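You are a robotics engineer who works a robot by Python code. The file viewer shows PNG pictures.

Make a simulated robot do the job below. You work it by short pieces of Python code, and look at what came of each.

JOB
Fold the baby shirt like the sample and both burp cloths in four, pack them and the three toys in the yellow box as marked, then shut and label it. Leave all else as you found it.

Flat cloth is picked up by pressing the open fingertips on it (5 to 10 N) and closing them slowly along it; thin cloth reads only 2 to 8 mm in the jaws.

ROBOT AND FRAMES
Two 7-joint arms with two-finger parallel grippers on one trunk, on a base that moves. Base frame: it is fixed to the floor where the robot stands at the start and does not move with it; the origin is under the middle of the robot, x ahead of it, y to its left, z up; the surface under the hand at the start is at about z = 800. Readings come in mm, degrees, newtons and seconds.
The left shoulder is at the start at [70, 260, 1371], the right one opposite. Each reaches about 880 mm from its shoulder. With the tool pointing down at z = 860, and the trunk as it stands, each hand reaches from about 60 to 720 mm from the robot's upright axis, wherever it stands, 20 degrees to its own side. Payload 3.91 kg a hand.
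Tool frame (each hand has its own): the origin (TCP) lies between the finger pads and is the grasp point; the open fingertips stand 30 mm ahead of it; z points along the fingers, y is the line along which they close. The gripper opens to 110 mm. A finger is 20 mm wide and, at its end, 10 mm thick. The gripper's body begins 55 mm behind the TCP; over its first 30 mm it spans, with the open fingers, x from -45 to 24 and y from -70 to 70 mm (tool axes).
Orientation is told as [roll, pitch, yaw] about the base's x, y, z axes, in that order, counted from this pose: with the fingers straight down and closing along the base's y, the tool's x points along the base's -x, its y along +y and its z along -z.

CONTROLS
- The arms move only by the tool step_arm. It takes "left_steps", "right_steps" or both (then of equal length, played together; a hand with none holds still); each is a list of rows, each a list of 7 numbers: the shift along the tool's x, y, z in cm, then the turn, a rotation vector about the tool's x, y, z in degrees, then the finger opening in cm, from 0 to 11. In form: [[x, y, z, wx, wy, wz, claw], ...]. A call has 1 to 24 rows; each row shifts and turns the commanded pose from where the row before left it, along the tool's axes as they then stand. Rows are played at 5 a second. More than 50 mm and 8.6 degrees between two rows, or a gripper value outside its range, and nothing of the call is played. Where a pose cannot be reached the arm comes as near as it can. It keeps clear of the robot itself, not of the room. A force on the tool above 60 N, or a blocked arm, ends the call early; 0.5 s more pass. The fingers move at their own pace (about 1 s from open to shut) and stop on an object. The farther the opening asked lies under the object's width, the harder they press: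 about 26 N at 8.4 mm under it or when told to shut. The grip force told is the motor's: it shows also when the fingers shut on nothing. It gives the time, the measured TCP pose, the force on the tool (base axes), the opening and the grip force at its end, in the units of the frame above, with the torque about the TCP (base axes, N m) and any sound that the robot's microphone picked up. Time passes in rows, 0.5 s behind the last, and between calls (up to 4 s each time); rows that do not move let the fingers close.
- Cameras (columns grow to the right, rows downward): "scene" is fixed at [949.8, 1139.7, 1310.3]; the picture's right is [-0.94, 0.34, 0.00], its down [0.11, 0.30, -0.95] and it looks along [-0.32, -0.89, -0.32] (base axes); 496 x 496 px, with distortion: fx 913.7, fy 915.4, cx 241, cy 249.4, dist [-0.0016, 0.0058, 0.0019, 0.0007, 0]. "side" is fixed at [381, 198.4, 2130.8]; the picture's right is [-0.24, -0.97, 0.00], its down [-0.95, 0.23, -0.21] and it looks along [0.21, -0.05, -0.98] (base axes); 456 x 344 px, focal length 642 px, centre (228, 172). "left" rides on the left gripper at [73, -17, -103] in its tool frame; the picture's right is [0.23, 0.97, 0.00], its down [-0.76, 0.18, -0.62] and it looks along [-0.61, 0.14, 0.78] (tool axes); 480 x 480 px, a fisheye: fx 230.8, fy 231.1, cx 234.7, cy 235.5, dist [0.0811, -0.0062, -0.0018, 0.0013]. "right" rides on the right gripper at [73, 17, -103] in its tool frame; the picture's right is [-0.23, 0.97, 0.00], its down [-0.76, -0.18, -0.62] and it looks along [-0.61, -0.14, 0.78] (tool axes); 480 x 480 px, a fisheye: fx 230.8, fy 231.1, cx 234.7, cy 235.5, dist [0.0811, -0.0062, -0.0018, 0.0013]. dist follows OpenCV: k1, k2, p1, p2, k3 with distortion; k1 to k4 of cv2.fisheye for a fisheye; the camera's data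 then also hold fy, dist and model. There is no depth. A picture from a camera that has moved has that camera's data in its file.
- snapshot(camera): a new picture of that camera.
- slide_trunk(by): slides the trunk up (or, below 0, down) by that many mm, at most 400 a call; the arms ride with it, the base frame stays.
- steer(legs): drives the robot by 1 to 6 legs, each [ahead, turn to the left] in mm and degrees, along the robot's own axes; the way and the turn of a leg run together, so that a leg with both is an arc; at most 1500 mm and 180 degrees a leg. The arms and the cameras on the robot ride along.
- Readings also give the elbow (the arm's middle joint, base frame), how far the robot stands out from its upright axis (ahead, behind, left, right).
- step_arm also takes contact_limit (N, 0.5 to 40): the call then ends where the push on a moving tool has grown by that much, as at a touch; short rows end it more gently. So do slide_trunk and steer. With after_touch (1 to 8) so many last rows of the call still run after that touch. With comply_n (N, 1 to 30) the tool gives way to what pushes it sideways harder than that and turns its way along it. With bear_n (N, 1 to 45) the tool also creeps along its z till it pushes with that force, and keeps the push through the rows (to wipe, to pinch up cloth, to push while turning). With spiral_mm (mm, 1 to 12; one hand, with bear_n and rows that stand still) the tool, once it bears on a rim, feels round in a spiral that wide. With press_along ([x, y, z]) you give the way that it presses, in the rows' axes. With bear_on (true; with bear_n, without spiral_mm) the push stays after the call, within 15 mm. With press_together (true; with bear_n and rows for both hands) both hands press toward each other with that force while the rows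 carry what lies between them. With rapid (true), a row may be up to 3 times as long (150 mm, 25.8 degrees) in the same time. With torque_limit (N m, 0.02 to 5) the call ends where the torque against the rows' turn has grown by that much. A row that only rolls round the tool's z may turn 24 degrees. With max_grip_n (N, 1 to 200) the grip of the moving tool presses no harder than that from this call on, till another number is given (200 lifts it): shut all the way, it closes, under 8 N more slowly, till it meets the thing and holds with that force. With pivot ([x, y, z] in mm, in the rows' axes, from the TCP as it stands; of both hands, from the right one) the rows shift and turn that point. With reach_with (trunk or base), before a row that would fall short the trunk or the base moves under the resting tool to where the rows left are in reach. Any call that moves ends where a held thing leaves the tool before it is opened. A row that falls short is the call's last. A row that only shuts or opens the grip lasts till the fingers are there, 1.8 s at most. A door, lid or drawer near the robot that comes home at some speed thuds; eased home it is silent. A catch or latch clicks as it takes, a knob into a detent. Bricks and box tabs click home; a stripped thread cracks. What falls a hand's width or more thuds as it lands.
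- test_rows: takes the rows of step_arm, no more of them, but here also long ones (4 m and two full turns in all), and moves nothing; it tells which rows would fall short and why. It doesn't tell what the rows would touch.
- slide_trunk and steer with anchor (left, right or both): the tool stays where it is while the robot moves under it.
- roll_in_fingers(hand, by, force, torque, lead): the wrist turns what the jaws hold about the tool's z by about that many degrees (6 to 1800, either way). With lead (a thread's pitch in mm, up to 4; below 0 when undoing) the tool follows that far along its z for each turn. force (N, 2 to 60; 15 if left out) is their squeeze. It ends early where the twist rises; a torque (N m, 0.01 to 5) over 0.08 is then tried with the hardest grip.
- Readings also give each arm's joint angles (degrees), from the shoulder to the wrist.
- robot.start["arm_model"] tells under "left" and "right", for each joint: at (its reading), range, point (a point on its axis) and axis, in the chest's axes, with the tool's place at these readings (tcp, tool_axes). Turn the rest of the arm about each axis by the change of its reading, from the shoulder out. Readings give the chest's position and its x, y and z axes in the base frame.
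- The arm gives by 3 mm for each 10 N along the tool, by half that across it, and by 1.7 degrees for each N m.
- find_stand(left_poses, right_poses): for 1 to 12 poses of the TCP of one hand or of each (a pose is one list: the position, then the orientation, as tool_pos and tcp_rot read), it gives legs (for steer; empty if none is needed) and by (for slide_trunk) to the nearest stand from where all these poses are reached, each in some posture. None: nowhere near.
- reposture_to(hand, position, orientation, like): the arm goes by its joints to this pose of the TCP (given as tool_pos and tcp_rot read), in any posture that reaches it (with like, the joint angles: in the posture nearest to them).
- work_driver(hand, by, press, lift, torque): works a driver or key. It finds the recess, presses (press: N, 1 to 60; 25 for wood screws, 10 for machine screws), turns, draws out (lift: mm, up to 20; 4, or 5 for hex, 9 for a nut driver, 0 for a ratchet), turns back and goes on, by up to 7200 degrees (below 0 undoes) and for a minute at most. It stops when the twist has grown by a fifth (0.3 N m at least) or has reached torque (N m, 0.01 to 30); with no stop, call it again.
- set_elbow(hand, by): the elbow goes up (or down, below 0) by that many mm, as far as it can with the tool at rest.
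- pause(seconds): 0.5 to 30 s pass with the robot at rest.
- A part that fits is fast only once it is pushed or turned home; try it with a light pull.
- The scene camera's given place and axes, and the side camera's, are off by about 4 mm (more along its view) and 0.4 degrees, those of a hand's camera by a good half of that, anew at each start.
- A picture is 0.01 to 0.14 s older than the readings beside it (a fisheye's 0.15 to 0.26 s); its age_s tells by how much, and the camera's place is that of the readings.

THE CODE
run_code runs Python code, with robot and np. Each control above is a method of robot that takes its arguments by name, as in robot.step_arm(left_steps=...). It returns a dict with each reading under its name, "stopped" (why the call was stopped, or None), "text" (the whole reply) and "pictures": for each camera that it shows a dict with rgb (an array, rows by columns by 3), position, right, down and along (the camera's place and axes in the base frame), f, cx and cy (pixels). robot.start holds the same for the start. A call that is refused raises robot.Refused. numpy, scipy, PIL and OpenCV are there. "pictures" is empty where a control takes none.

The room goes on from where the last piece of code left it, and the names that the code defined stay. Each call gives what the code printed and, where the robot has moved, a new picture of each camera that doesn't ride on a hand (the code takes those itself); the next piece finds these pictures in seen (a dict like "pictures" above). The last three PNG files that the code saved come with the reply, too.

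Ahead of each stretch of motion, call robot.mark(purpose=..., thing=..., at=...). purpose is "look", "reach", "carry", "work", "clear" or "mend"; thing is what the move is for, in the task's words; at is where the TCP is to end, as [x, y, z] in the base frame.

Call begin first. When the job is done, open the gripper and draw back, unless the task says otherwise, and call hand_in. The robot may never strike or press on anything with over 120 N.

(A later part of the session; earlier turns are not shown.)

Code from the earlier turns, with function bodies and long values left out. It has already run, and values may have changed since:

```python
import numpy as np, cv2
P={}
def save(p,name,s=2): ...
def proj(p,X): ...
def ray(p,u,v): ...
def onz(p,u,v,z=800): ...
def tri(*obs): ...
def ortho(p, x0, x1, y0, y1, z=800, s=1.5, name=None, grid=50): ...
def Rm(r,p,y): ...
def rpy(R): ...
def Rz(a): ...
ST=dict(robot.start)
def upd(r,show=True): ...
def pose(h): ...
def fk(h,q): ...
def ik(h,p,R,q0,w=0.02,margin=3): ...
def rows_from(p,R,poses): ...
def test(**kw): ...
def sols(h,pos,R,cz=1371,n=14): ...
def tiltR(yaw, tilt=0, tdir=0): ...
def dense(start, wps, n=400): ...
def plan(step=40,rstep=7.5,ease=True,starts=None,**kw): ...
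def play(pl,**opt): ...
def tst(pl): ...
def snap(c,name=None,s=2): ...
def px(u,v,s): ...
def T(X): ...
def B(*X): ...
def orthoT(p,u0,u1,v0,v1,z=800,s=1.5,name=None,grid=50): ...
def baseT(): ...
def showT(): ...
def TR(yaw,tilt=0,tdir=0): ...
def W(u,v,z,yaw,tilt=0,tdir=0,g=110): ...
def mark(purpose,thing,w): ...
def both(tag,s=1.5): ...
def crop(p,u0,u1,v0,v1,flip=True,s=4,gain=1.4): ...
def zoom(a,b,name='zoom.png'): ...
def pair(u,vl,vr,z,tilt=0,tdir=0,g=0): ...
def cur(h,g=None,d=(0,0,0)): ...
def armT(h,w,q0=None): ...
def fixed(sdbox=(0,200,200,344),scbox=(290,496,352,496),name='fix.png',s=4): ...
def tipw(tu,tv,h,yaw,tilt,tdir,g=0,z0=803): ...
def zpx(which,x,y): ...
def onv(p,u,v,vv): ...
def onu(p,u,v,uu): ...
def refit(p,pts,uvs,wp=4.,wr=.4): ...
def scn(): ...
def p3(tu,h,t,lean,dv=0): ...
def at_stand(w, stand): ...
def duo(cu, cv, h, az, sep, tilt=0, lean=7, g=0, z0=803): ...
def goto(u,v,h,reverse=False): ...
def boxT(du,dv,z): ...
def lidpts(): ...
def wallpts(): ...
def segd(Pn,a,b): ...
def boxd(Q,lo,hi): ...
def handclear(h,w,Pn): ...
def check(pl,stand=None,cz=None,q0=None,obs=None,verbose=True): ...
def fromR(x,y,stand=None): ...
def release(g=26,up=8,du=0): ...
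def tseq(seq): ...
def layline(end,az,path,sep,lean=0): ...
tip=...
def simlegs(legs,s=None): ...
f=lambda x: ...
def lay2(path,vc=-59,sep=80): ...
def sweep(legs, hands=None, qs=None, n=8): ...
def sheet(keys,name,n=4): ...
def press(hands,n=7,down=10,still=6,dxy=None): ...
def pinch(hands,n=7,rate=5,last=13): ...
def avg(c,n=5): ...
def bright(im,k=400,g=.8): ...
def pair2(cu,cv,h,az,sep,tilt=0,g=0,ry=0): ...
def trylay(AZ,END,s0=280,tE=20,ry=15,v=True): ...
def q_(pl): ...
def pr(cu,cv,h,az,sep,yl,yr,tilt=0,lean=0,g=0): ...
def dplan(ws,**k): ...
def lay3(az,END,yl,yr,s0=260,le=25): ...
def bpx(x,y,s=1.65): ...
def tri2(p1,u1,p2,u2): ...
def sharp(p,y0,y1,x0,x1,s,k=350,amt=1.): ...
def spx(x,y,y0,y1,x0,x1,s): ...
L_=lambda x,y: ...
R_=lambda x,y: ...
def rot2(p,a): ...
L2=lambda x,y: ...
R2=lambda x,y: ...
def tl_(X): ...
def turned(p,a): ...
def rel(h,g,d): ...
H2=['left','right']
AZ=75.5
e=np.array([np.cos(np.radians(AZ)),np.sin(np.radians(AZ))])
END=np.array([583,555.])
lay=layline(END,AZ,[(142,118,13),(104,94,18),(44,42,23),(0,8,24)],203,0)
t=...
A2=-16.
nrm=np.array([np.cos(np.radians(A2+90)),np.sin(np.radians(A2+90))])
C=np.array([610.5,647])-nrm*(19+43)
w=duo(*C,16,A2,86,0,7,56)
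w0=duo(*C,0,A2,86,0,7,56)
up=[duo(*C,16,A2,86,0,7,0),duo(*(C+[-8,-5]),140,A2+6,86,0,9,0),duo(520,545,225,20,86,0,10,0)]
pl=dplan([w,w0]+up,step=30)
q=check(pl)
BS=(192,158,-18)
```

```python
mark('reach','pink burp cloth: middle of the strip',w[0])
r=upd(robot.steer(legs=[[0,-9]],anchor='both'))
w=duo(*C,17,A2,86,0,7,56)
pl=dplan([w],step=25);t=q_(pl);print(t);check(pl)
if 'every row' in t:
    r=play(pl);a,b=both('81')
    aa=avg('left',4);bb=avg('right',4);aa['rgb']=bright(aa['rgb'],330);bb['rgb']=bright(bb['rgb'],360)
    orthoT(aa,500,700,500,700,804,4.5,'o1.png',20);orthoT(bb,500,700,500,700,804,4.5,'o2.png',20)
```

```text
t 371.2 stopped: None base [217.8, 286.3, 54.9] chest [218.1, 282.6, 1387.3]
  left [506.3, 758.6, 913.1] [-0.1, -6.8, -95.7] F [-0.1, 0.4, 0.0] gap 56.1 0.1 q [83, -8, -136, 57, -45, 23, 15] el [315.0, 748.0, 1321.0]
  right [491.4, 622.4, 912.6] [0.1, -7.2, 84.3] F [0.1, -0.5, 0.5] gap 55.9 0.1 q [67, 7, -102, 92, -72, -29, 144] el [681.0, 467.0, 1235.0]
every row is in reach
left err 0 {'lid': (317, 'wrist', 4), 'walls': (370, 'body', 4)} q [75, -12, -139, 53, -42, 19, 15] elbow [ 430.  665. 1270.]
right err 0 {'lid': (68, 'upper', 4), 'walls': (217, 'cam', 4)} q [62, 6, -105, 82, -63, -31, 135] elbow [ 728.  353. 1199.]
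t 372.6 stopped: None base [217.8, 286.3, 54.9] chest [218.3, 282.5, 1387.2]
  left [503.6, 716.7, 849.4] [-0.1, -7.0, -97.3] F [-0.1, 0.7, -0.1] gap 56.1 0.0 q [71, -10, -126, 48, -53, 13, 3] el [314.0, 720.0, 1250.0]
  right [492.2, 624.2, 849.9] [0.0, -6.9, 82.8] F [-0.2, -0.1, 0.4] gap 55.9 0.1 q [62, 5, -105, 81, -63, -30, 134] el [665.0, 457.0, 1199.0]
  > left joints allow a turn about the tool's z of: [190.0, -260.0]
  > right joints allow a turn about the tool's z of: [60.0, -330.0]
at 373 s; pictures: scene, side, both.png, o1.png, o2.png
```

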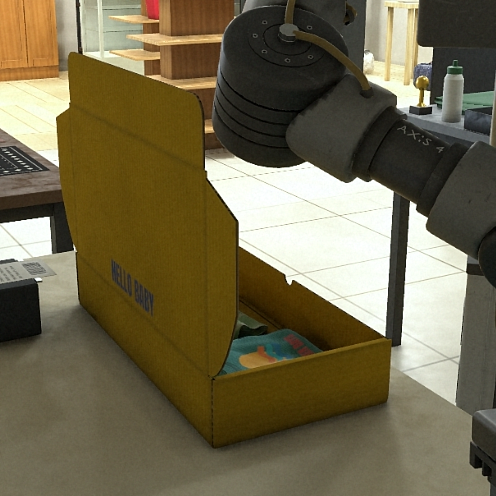

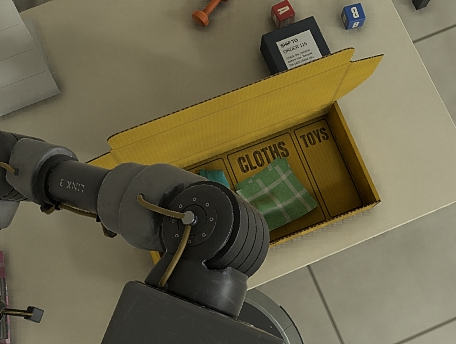

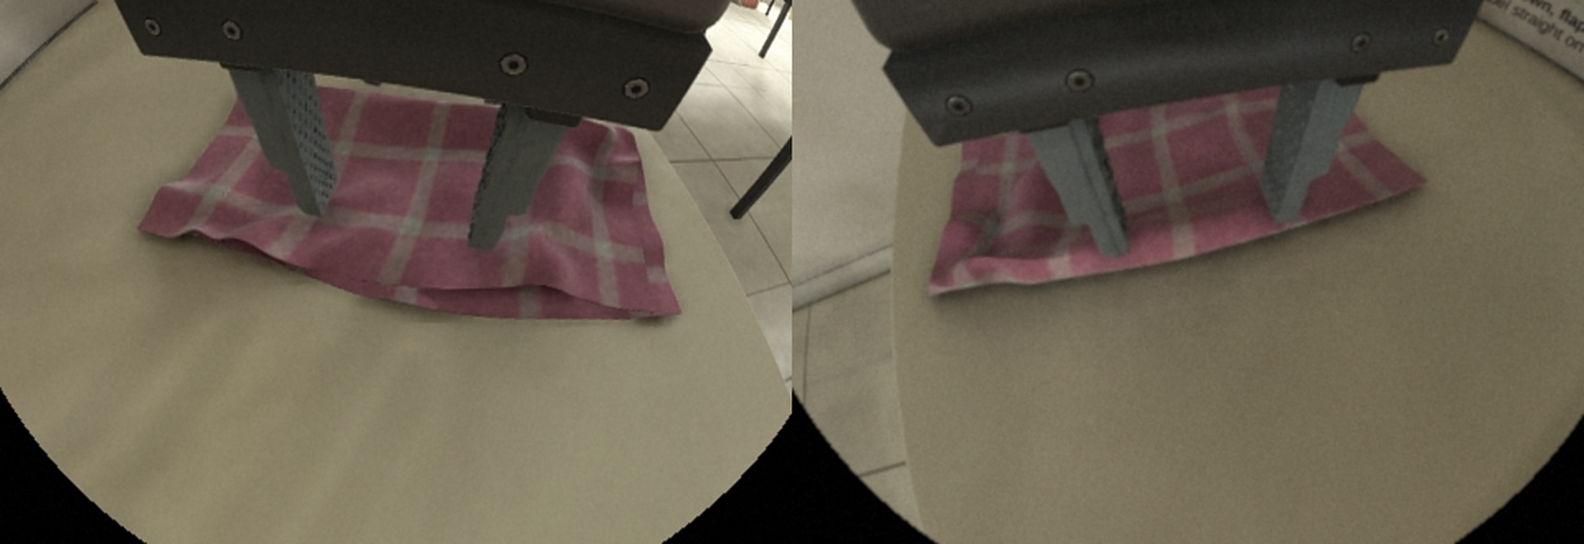

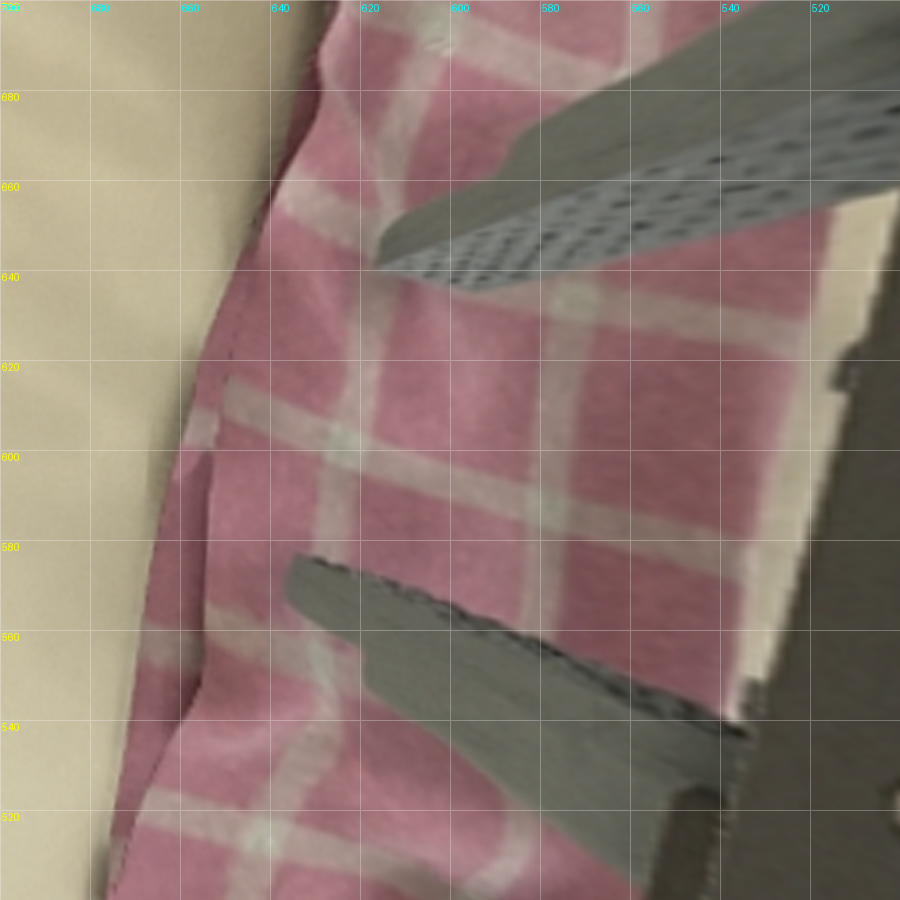

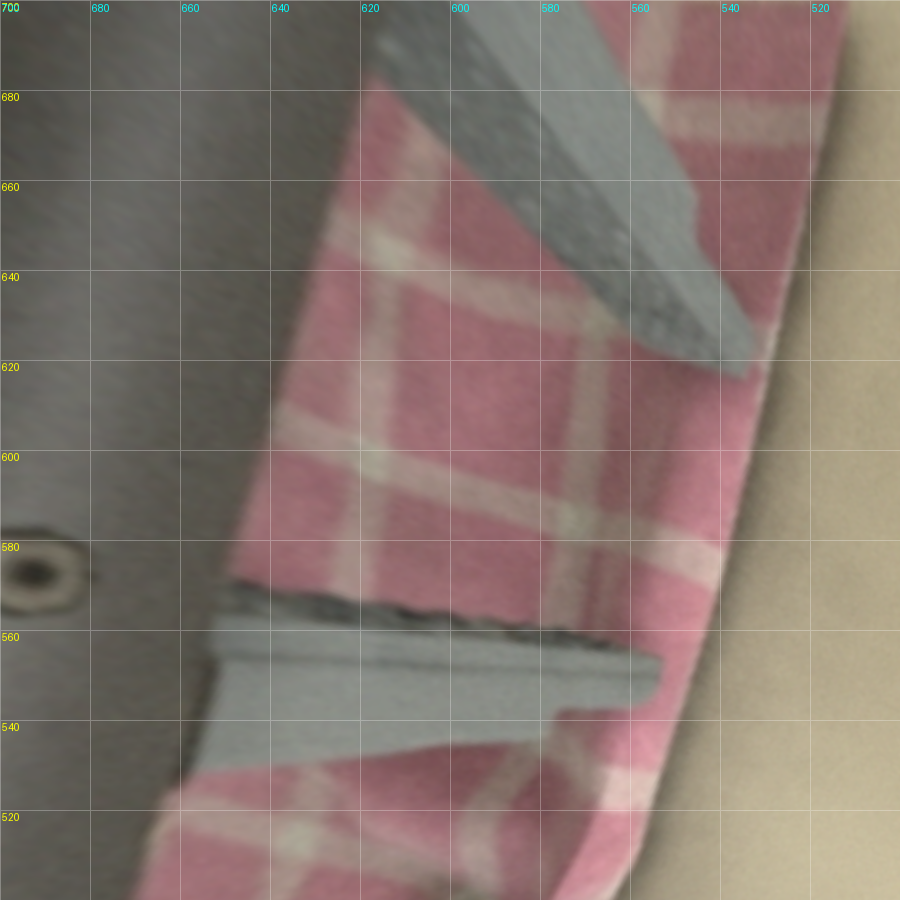

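```python
C2_=C+nrm*2
w=duo(*C2_,4,A2,85,0,7,56)
pl=dplan([w],step=8);t=q_(pl);print(t)
if 'every row' in t:
    mark('work','pink burp cloth: pinch for the second fold',w[0])
    r=play(pl)
    r=press(H2,8,4,5);P['l82a']=snap('left');P['r82a']=snap('right')
    r=pinch(H2,8,4.8)
    print(ST['left_finger_gap'],ST['right_finger_gap'])
    a,b=both('82')
```

```text
every row is in reach
t 373.4 stopped: None base [217.8, 286.3, 54.9] chest [218.1, 282.6, 1387.1]
  left [503.4, 718.1, 837.3] [-0.1, -6.9, -97.2] F [-0.1, 0.3, -0.3] gap 56.1 0.0 q [68, -10, -124, 42, -55, 12, -1] el [314.0, 710.0, 1235.0]
  right [491.4, 627.0, 836.8] [0.1, -6.9, 82.8] F [-0.4, -0.4, 0.4] gap 55.9 0.0 q [60, 5, -105, 78, -61, -30, 132] el [659.0, 457.0, 1192.0]
  > left joints allow a turn about the tool's z of: [190.0, -260.0]
  > right joints allow a turn about the tool's z of: [160.0, -180.0]
t 374.8 stopped: None base [217.8, 286.3, 54.9] chest [217.1, 281.1, 1387.1]
  left [503.8, 717.7, 832.8] [0.0, -6.7, -97.3] F [-1.7, 0.6, 7.8] gap 56.1 0.1 q [68, -11, -124, 40, -54, 13, -2] el [316.0, 705.0, 1230.0]
  right [491.6, 627.4, 832.0] [0.1, -7.0, 82.8] F [1.1, -0.9, 8.3] gap 55.9 0.0 q [60, 4, -106, 77, -60, -30, 131] el [657.0, 456.0, 1189.0]
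  > left joints allow a turn about the tool's z of: [180.0, -150.0]
  > right joints allow a turn about the tool's z of: [150.0, -180.0]
t 384.2 stopped: None base [217.8, 286.3, 54.9] chest [216.8, 280.8, 1387.2]
  left [503.3, 716.8, 832.8] [0.1, -6.9, -97.2] F [-1.5, -0.3, 9.9] gap 2.6 25.6 q [67, -11, -124, 41, -54, 13, -2] el [315.0, 705.0, 1230.0]
  right [491.0, 628.1, 832.1] [0.0, -7.1, 82.8] F [-0.2, -0.9, 8.7] gap 8.4 12.9 q [60, 4, -105, 77, -60, -30, 130] el [656.0, 455.0, 1188.0]
  > left joints allow a turn about the tool's z of: [180.0, -150.0]
  > right joints allow a turn about the tool's z of: [150.0, -180.0]
2.6 8.4
at 384 s; pictures: scene, side, both.png
```

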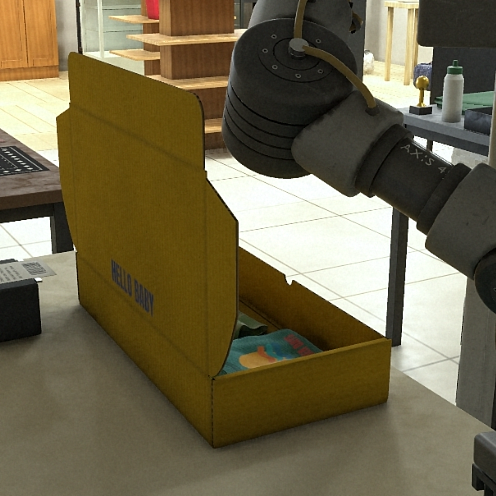

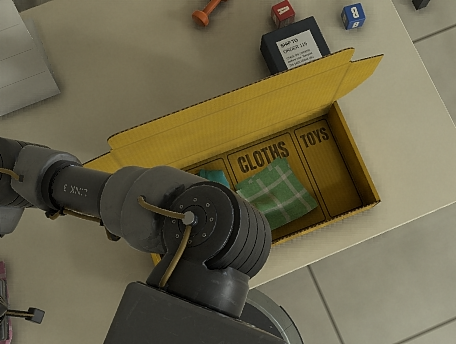

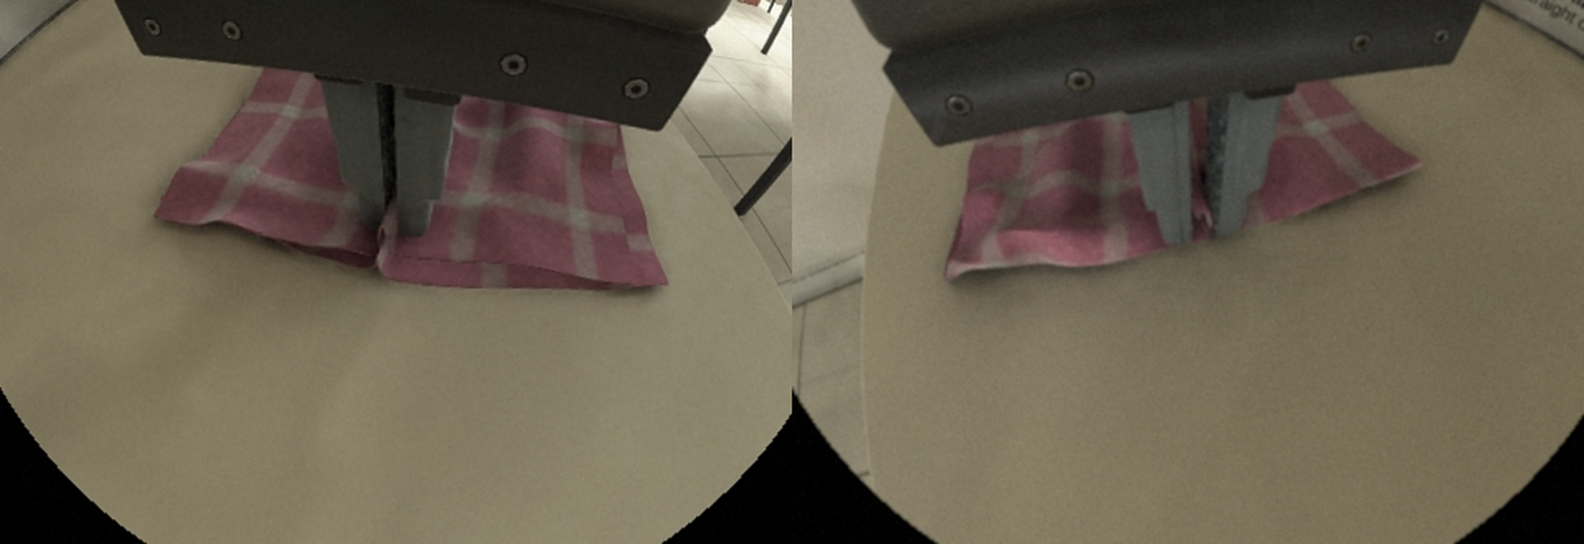

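```python
r=upd(robot.step_arm(right_steps=[[0,0,-.1,0,0,0,0],[0]*7,[0]*7,[0]*7]))
a,b=both('83');save(sharp(b,150,270,170,310,8,380),'o1.png',1)
```

```text
t 385.1 stopped: None base [217.8, 286.3, 54.9] chest [216.9, 281.1, 1387.2]
  left [503.3, 716.8, 832.8] [0.1, -6.9, -97.2] F [-1.5, -0.3, 9.9] gap 2.6 25.9 q [67, -11, -124, 41, -54, 13, -2] el [315.0, 705.0, 1230.0]
  right [491.2, 628.0, 832.1] [-0.1, -7.2, 82.8] F [0.0, -0.3, 6.2] gap 8.1 12.0 q [60, 4, -105, 77, -60, -30, 130] el [656.0, 455.0, 1188.0]
  > right joints allow a turn about the tool's z of: [150.0, -180.0]
at 385 s; pictures: scene, side, both.png, o1.png
```

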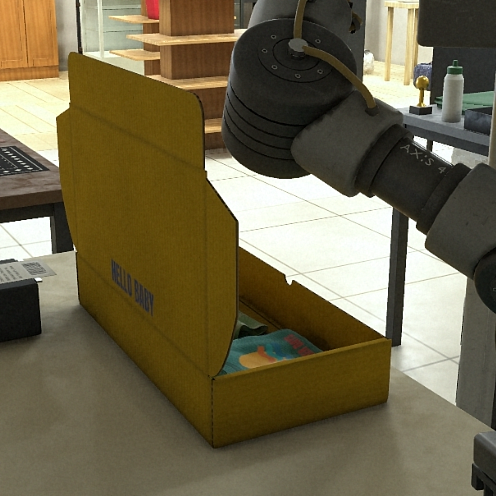

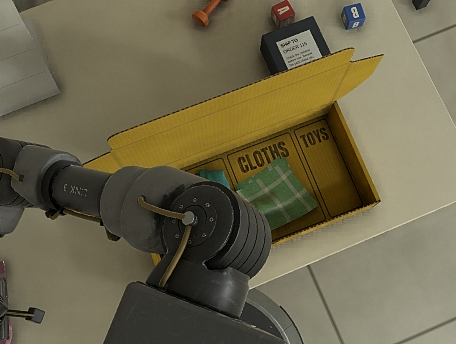

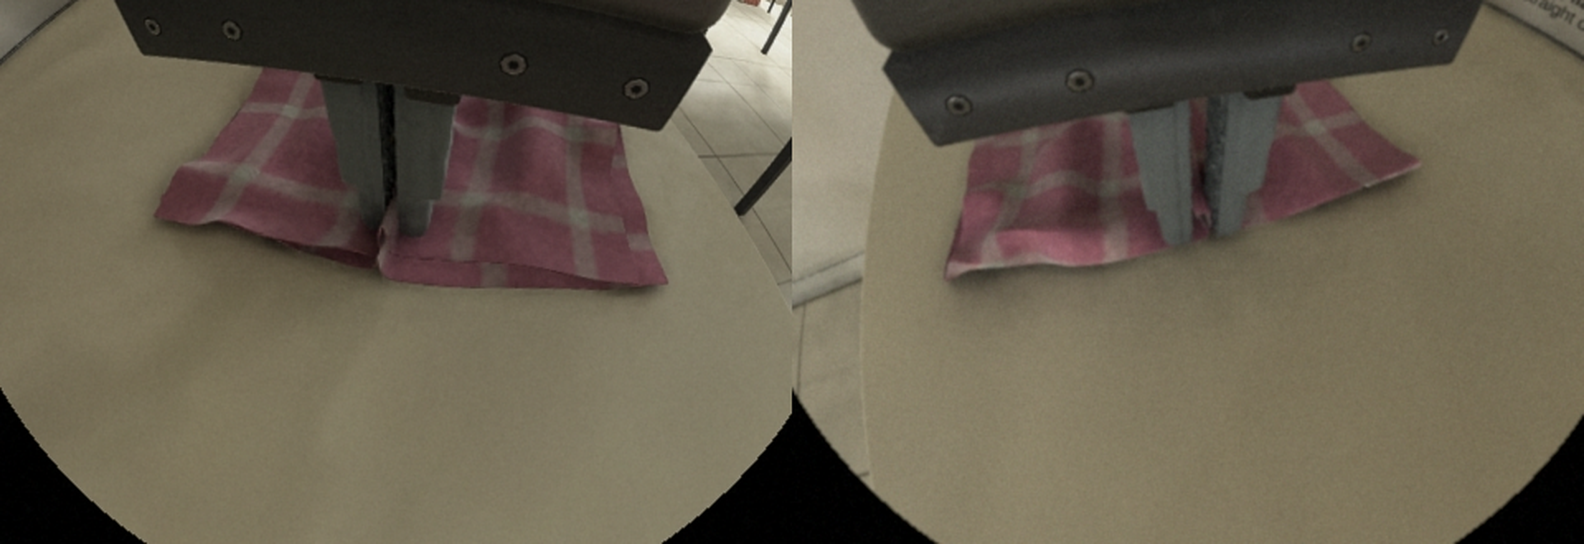

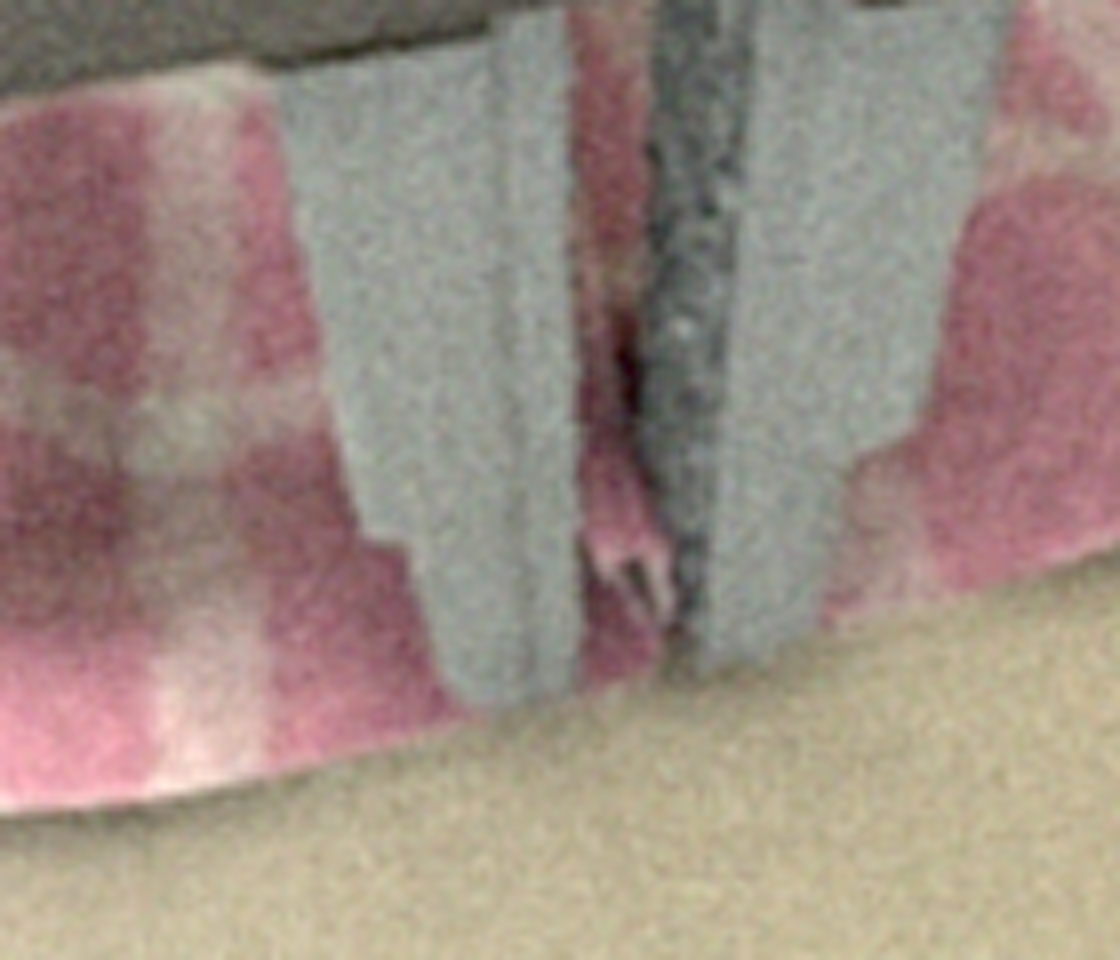

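```python
r=upd(robot.step_arm(right_steps=[[0,0,-.12,0,0,0,0],[0,0,-.1,0,0,0,0],[0]*7,[0]*7,[0]*7],left_steps=[[0,0,-.15,0,0,0,0],[0,0,-.12,0,0,0,0],[0]*7,[0]*7,[0]*7]))
if ST['right_finger_gap']<5:
    mark('work','pink burp cloth: second fold',duo(*C2_,22,A2,86,0,7,0)[0])
    r=play(dplan([duo(*C2_,22,A2,85,0,7,0)],step=7))
a,b=both('84')
```

```text
t 386.2 stopped: None base [217.8, 286.3, 54.9] chest [217.7, 282.1, 1387.1]
  left [503.6, 717.5, 833.0] [0.1, -7.1, -97.2] F [-0.5, -0.5, 2.8] gap 2.6 25.9 q [68, -11, -124, 41, -54, 13, -2] el [315.0, 706.0, 1231.0]
  right [491.7, 627.4, 832.3] [-0.1, -7.1, 82.8] F [-0.2, 0.8, 3.1] gap 7.9 11.8 q [60, 4, -105, 78, -60, -31, 131] el [657.0, 455.0, 1188.0]
  > left joints allow a turn about the tool's z of: [180.0, -150.0]
  > right joints allow a turn about the tool's z of: [150.0, -180.0]
at 386 s; pictures: scene, side, both.png
```

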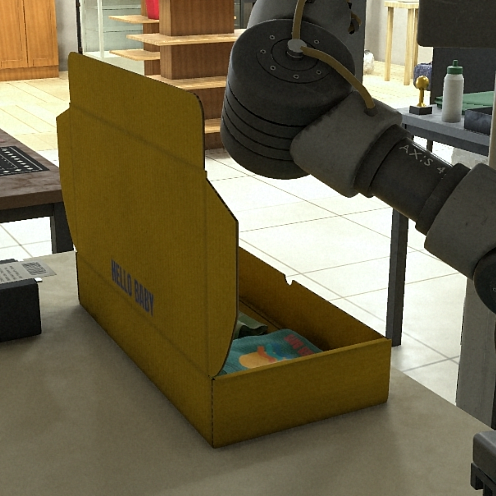

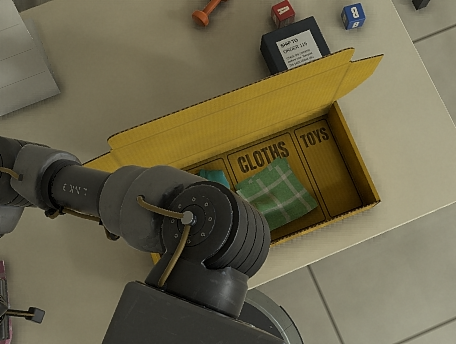

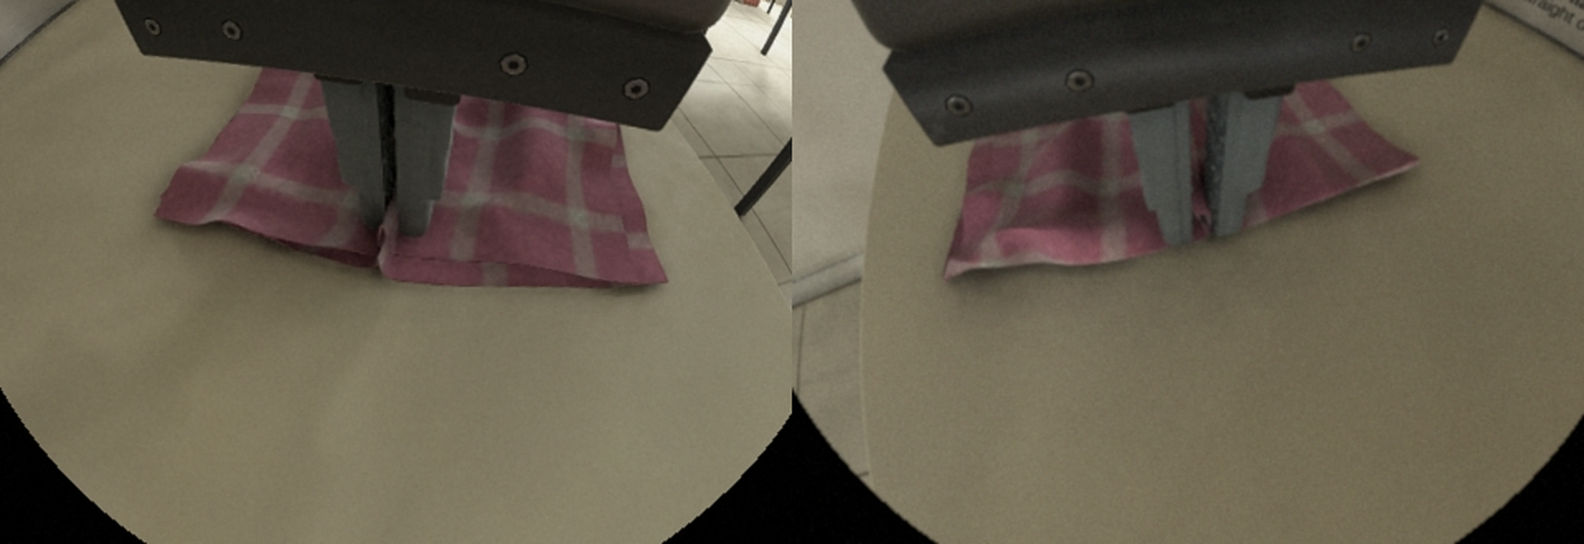

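```python
mark('work','pink burp cloth: second fold',duo(*C2_,22,A2,86,0,7,0)[0])
r=play(dplan([duo(*C2_,22,A2,85,0,7,0)],step=7))
a,b=both('85');save(np.hstack([sharp(a,130,260,170,290,6,360),sharp(b,130,260,180,300,6,380)]),'o1.png',1)
```

```text
t 387.5 stopped: None base [217.8, 286.3, 54.9] chest [218.1, 282.5, 1387.1]
  left [503.6, 717.9, 854.1] [0.1, -7.0, -97.2] F [0.0, 0.2, -0.1] gap 2.6 26.2 q [70, -8, -121, 48, -56, 10, 0] el [309.0, 724.0, 1247.0]
  right [492.5, 626.6, 854.3] [-0.1, -7.0, 82.8] F [-0.1, -0.2, 0.2] gap 2.6 25.7 q [61, 5, -103, 82, -64, -31, 134] el [665.0, 457.0, 1198.0]
  > left joints allow a turn about the tool's z of: [190.0, -260.0]
  > right joints allow a turn about the tool's z of: [60.0, -180.0]
at 388 s; pictures: scene, side, both.png, o1.png
```

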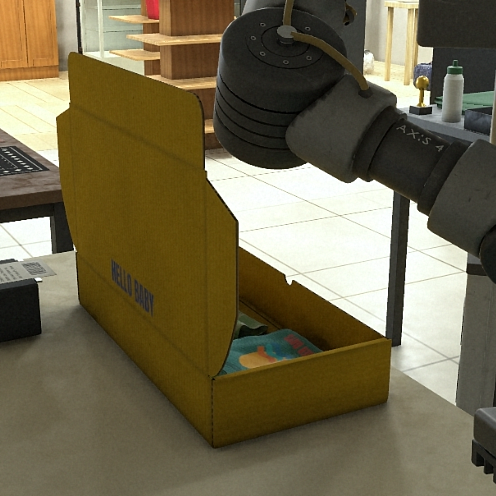

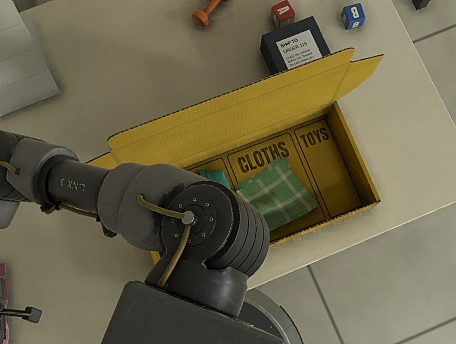

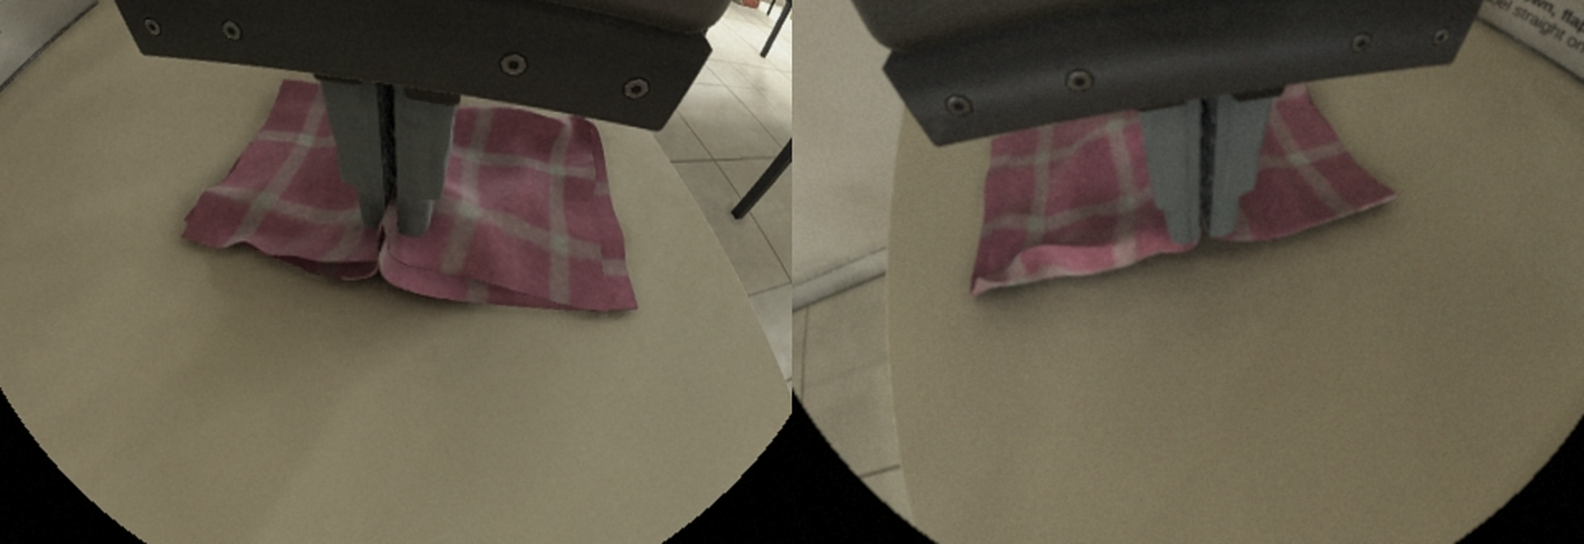

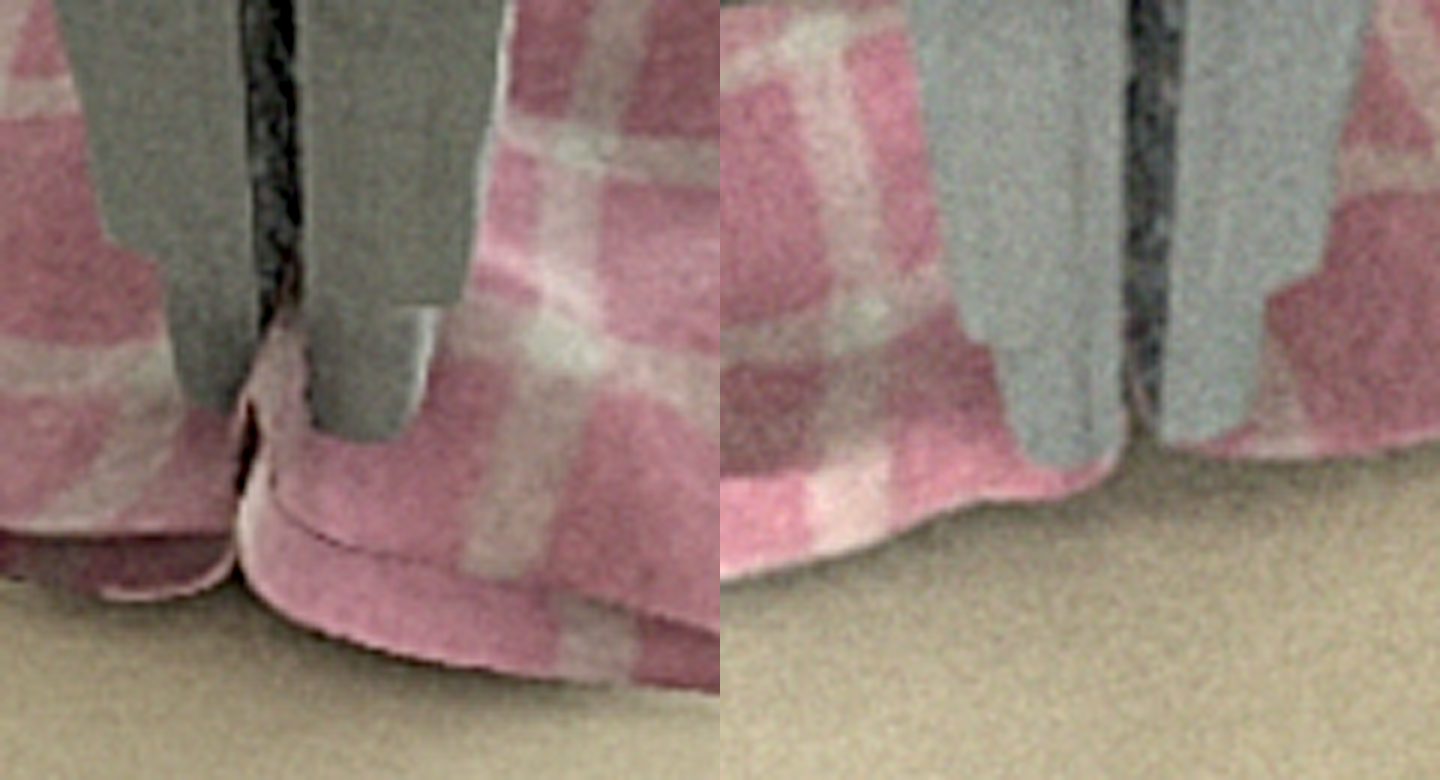

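```python
print(baseT())
bs=baseT()
def relw(f,l,h,raz,sep,tilt,lean,st=None):
    st=baseT() if st is None else st;a_=np.radians(st[2]);c=np.array(st[:2])+f*np.array([np.cos(a_),np.sin(a_)])+l*np.array([-np.sin(a_),np.cos(a_)])
    return duo(*c,h,st[2]+raz,sep,tilt,lean,0)
up=[duo(*(C2_+[-4,-3]),110,A2+3,85,0,8,0),relw(395,-10,232,-12,84,4,10)]
pl=dplan(up,step=28,rstep=6);t=q_(pl);print(t);q=check(pl)
BS=(192,158,-18)
legs=goto(*BS,reverse=True);sweep(legs,{'left':up[-1][0],'right':up[-1][1]},q)
legs2=[[-112,8],[0,-72]];print(simlegs(legs2));sweep(legs2,{'left':up[-1][0],'right':up[-1][1]},q)
path=[(640,225,15),(690,175,30),(692,130,34),(670,110,32),(636,99,27),(596,72,20),(562,36,11),(548,20,6)]
L=lay2(path,-62,82)
print(tseq([(up[0],bs),(up[1],bs)]+[(d,BS) for d in L])['text'])
```

```text
[258.59994138 250.06119314  46.2       ]
every row is in reach
left err 0 {'lid': (320, 'body', 9), 'walls': (353, 'fing', 12)} q [85, 13, -97, 118, -75, -12, 91] elbow [ 341.  787. 1352.]
right err 0 {'lid': (70, 'upper', 0), 'walls': (225, 'cam', 0)} q [83, 13, -96, 126, -82, -18, 123] elbow [ 791.  353. 1340.]
[[0.0, 7.9], [-113.6, 0.0], [0.0, -72.1]]
sweep {'left': (54, 'lid', 'body', [192.0, 158.0, -9.0]), 'right': (83, 'lid', 'body', [192.0, 158.0, 9.0])}
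[186.96587744 164.08331919 -17.8       ]
sweep {'left': (60, 'lid', 'body', [187.0, 164.0, -9.0]), 'right': (88, 'lid', 'body', [187.0, 164.0, 9.0])}
every row is in reach
every row is in reach
at 388 s; pictures: scene, side
```

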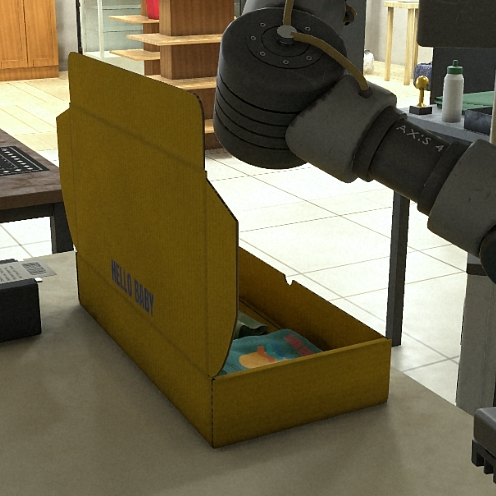

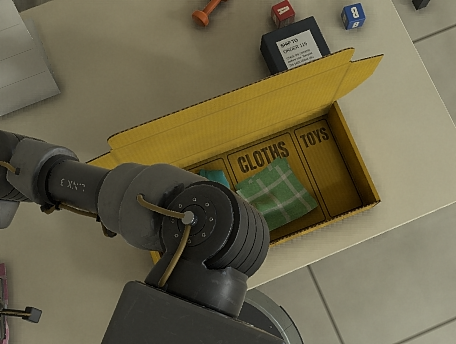

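```python
legs2=[[-104,0],[0,-66]];BS=tuple(simlegs(legs2));print(BS)
c_=sweep(legs2,{'left':up[-1][0],'right':up[-1][1]},q)
t2=tseq([(up[0],bs),(up[1],bs)]+[(d,BS) for d in L])['text']
if 'every row' in t2 and c_>40:
    mark('carry','pink burp cloth to the CLOTHS field',L[-1][0])
    r=play(pl);a,b=both('86')
    print(ST['left_finger_gap'],ST['right_finger_gap'])
```

```text
(np.float64(186.61705130118781), np.float64(174.99812942125212), np.float64(-19.799999999999997))
sweep {'left': (60, 'lid', 'body', [187.0, 175.0, -12.0]), 'right': (88, 'lid', 'body', [187.0, 175.0, 5.0])}
every row is in reach
t 390.6 stopped: None base [217.8, 286.3, 54.9] chest [218.2, 282.3, 1386.1]
  left [419.6, 636.9, 1064.0] [4.2, -9.8, -48.0] F [0.7, -0.1, -0.2] gap 2.6 26.3 q [89, 12, -103, 118, -69, -11, 91] el [220.0, 826.0, 1375.0]
  right [484.2, 566.9, 1063.9] [-3.9, -10.3, 133.4] F [-0.3, 0.4, 0.3] gap 2.6 25.9 q [91, 11, -106, 126, -70, -17, 124] el [724.0, 473.0, 1386.0]
  > left joints allow a turn about the tool's z of: [270.0, -80.0]
  > right joints allow a turn about the tool's z of: [50.0, -290.0]
2.6 2.6
at 391 s; pictures: scene, side, both.png
```

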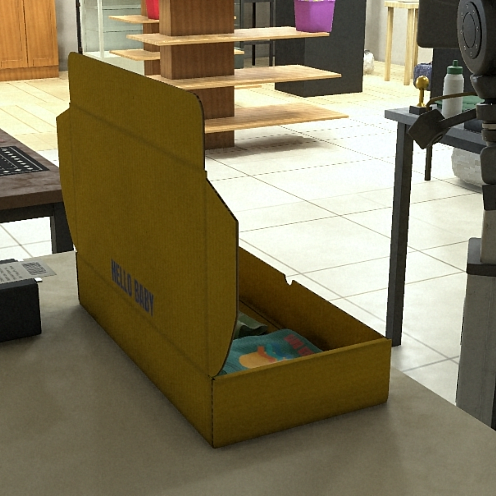

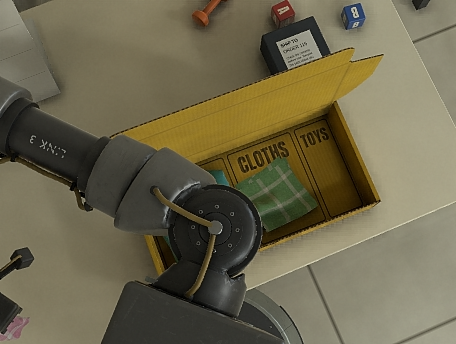

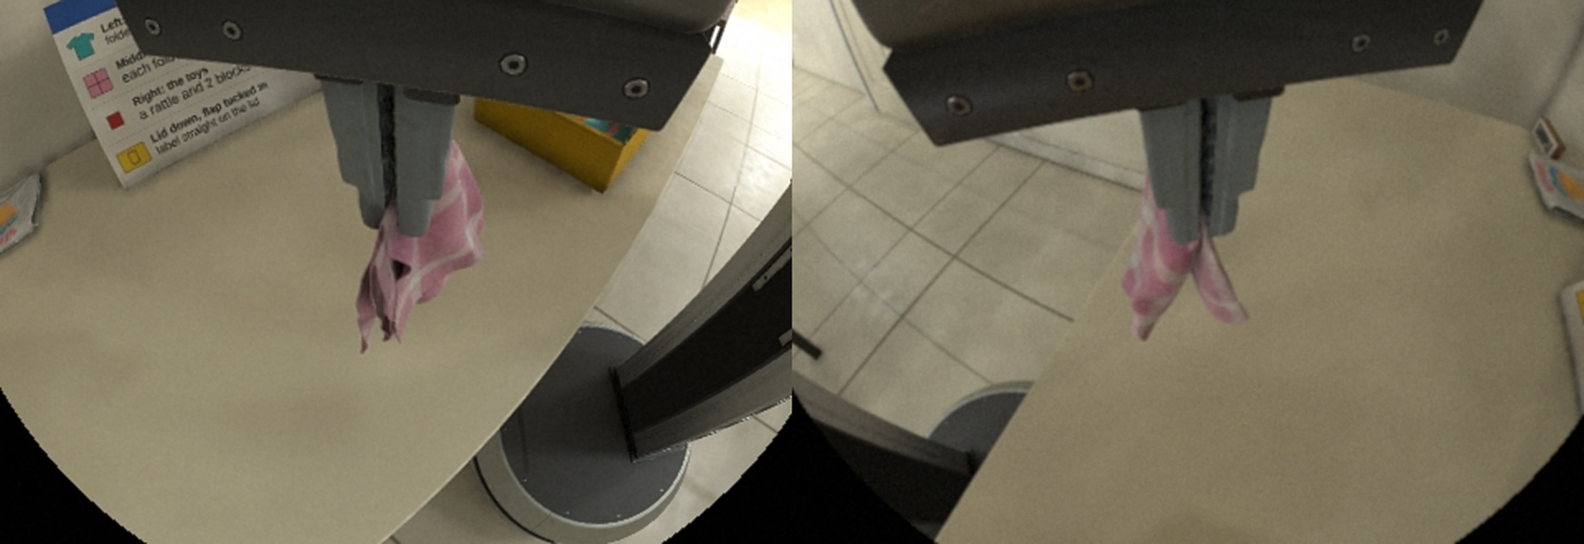

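```python
c_=sweep(legs2)
if c_>40:
    r=upd(robot.steer(legs=legs2));showT()
    L=lay2([(640,222,15),(684,172,29)],-60,84)
    pl=dplan(L,step=28,rstep=6);t=q_(pl);print(t);check(pl)
    if 'every row' in t and r['stopped'] is None:
        r=play(pl);a,b=both('87')
```

```text
sweep {'left': (61, 'lid', 'body', [187.0, 175.0, -12.0]), 'right': (88, 'lid', 'body', [187.0, 175.0, 5.0])}
t 395.3 stopped: None base [159.3, 198.7, -11.7] chest [159.9, 199.8, 1386.2]
  left [565.0, 155.2, 1063.2] [4.2, -9.9, -114.8] F [0.1, -0.5, -0.2] gap 2.6 26.4 q [89, 12, -103, 118, -69, -11, 91] el [660.0, 412.0, 1374.0]
  right [526.4, 67.7, 1064.2] [-3.9, -10.2, 66.6] F [0.1, 0.6, 0.2] gap 2.6 26.2 q [91, 11, -106, 125, -70, -17, 124] el [535.0, -191.0, 1387.0]
baseT [187.5 172.3 -20.4] chest z 1386.2
  T left [ 582.    68.  1063.2] [   4.2   -9.9 -123.5] elbow [ 715.  307. 1374.]
  T right [ 530.6  -12.7 1064.2] [ -3.9 -10.2  57.9] elbow [ 500. -270. 1387.]
every row is in reach
left err 0 {'lid': (15, 'body', 9), 'walls': (97, 'fing', 9)} q [84, -4, -114, 94, -71, -38, 117] elbow [ 672.  208. 1336.]
right err 0 {'lid': (14, 'body', 8), 'walls': (97, 'fing', 9)} q [82, 26, -111, 103, -40, -29, 44] elbow [ 440. -347. 1326.]
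t 398.0 stopped: None base [159.3, 198.7, -11.7] chest [159.2, 198.7, 1386.5]
  left [664.5, 88.3, 1001.1] [29.3, -8.5, -87.2] F [0.3, 0.0, -0.2] gap 2.6 26.4 q [87, -6, -119, 95, -68, -35, 120] el [631.0, 295.0, 1354.0]
  right [677.8, -4.7, 1001.0] [-29.3, -8.8, 102.3] F [-0.6, -0.3, 0.6] gap 2.6 25.5 q [81, 26, -110, 103, -41, -29, 44] el [486.0, -278.0, 1321.0]
  > left joints allow a turn about the tool's z of: [300.0, -60.0]
  > right joints allow a turn about the tool's z of: [140.0, -230.0]
at 398 s; pictures: scene, side, both.png
```

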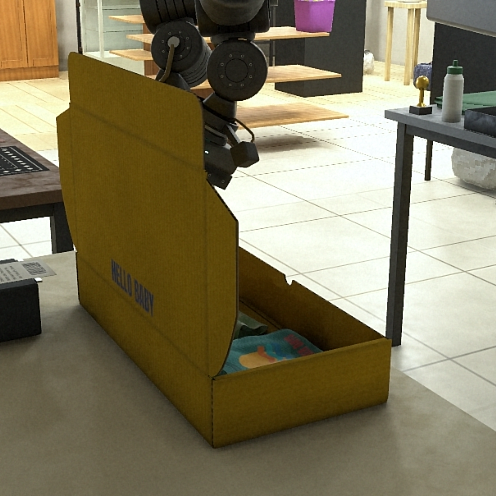

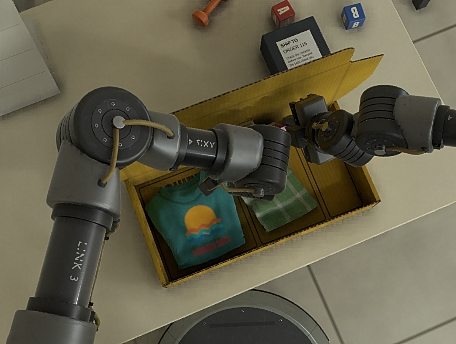

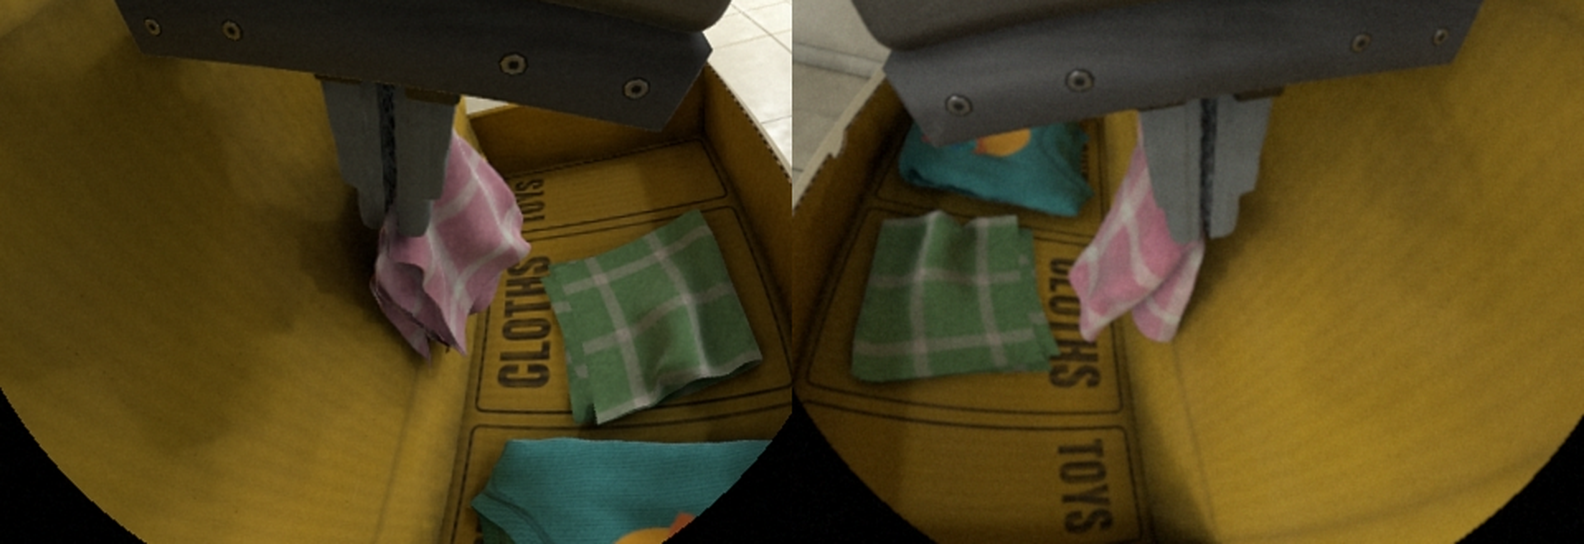

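```python
aa=avg('left',5);bb=avg('right',5)
save(np.hstack([sharp(aa,100,260,145,275,6,400),sharp(bb,100,260,215,325,6,420)]),'o1.png',1)
print(tip('left'),tip('right'))
for nm,p,xy in[('Lnear corner',aa,(463,352)),('Lfar',aa,(428,358)),('L bulge',aa,(530,247)),('Rnear corner',bb,(1088,340)),('R far',bb,(1170,340)),('R bulge',bb,(1072,272))]:
    print(nm,[T(onz(p,*bpx(*xy),z)).round().tolist() for z in(900,880,865)])
print(tri2(aa,bpx(530,247),bb,bpx(1072,272)))
```

```text
[684.41672243 -18.58446791 975.22528967] [ 683.69141915 -102.25411835  975.14589183]
Lnear corner [[682.0, 6.0, 900.0], [691.0, -2.0, 880.0], [697.0, -8.0, 865.0]]
Lfar [[701.0, 9.0, 900.0], [711.0, 1.0, 880.0], [718.0, -5.0, 865.0]]
L bulge [[650.0, -53.0, 900.0], [654.0, -68.0, 880.0], [657.0, -79.0, 865.0]]
Rnear corner [[657.0, -121.0, 900.0], [663.0, -112.0, 880.0], [667.0, -106.0, 865.0]]
R far [[700.0, -121.0, 900.0], [711.0, -113.0, 880.0], [719.0, -106.0, 865.0]]
R bulge [[652.0, -83.0, 900.0], [657.0, -70.0, 880.0], [661.0, -60.0, 865.0]]
(array([655.9, -69.1, 878.7]), 2.7)
at 398 s; pictures: o1.png
```

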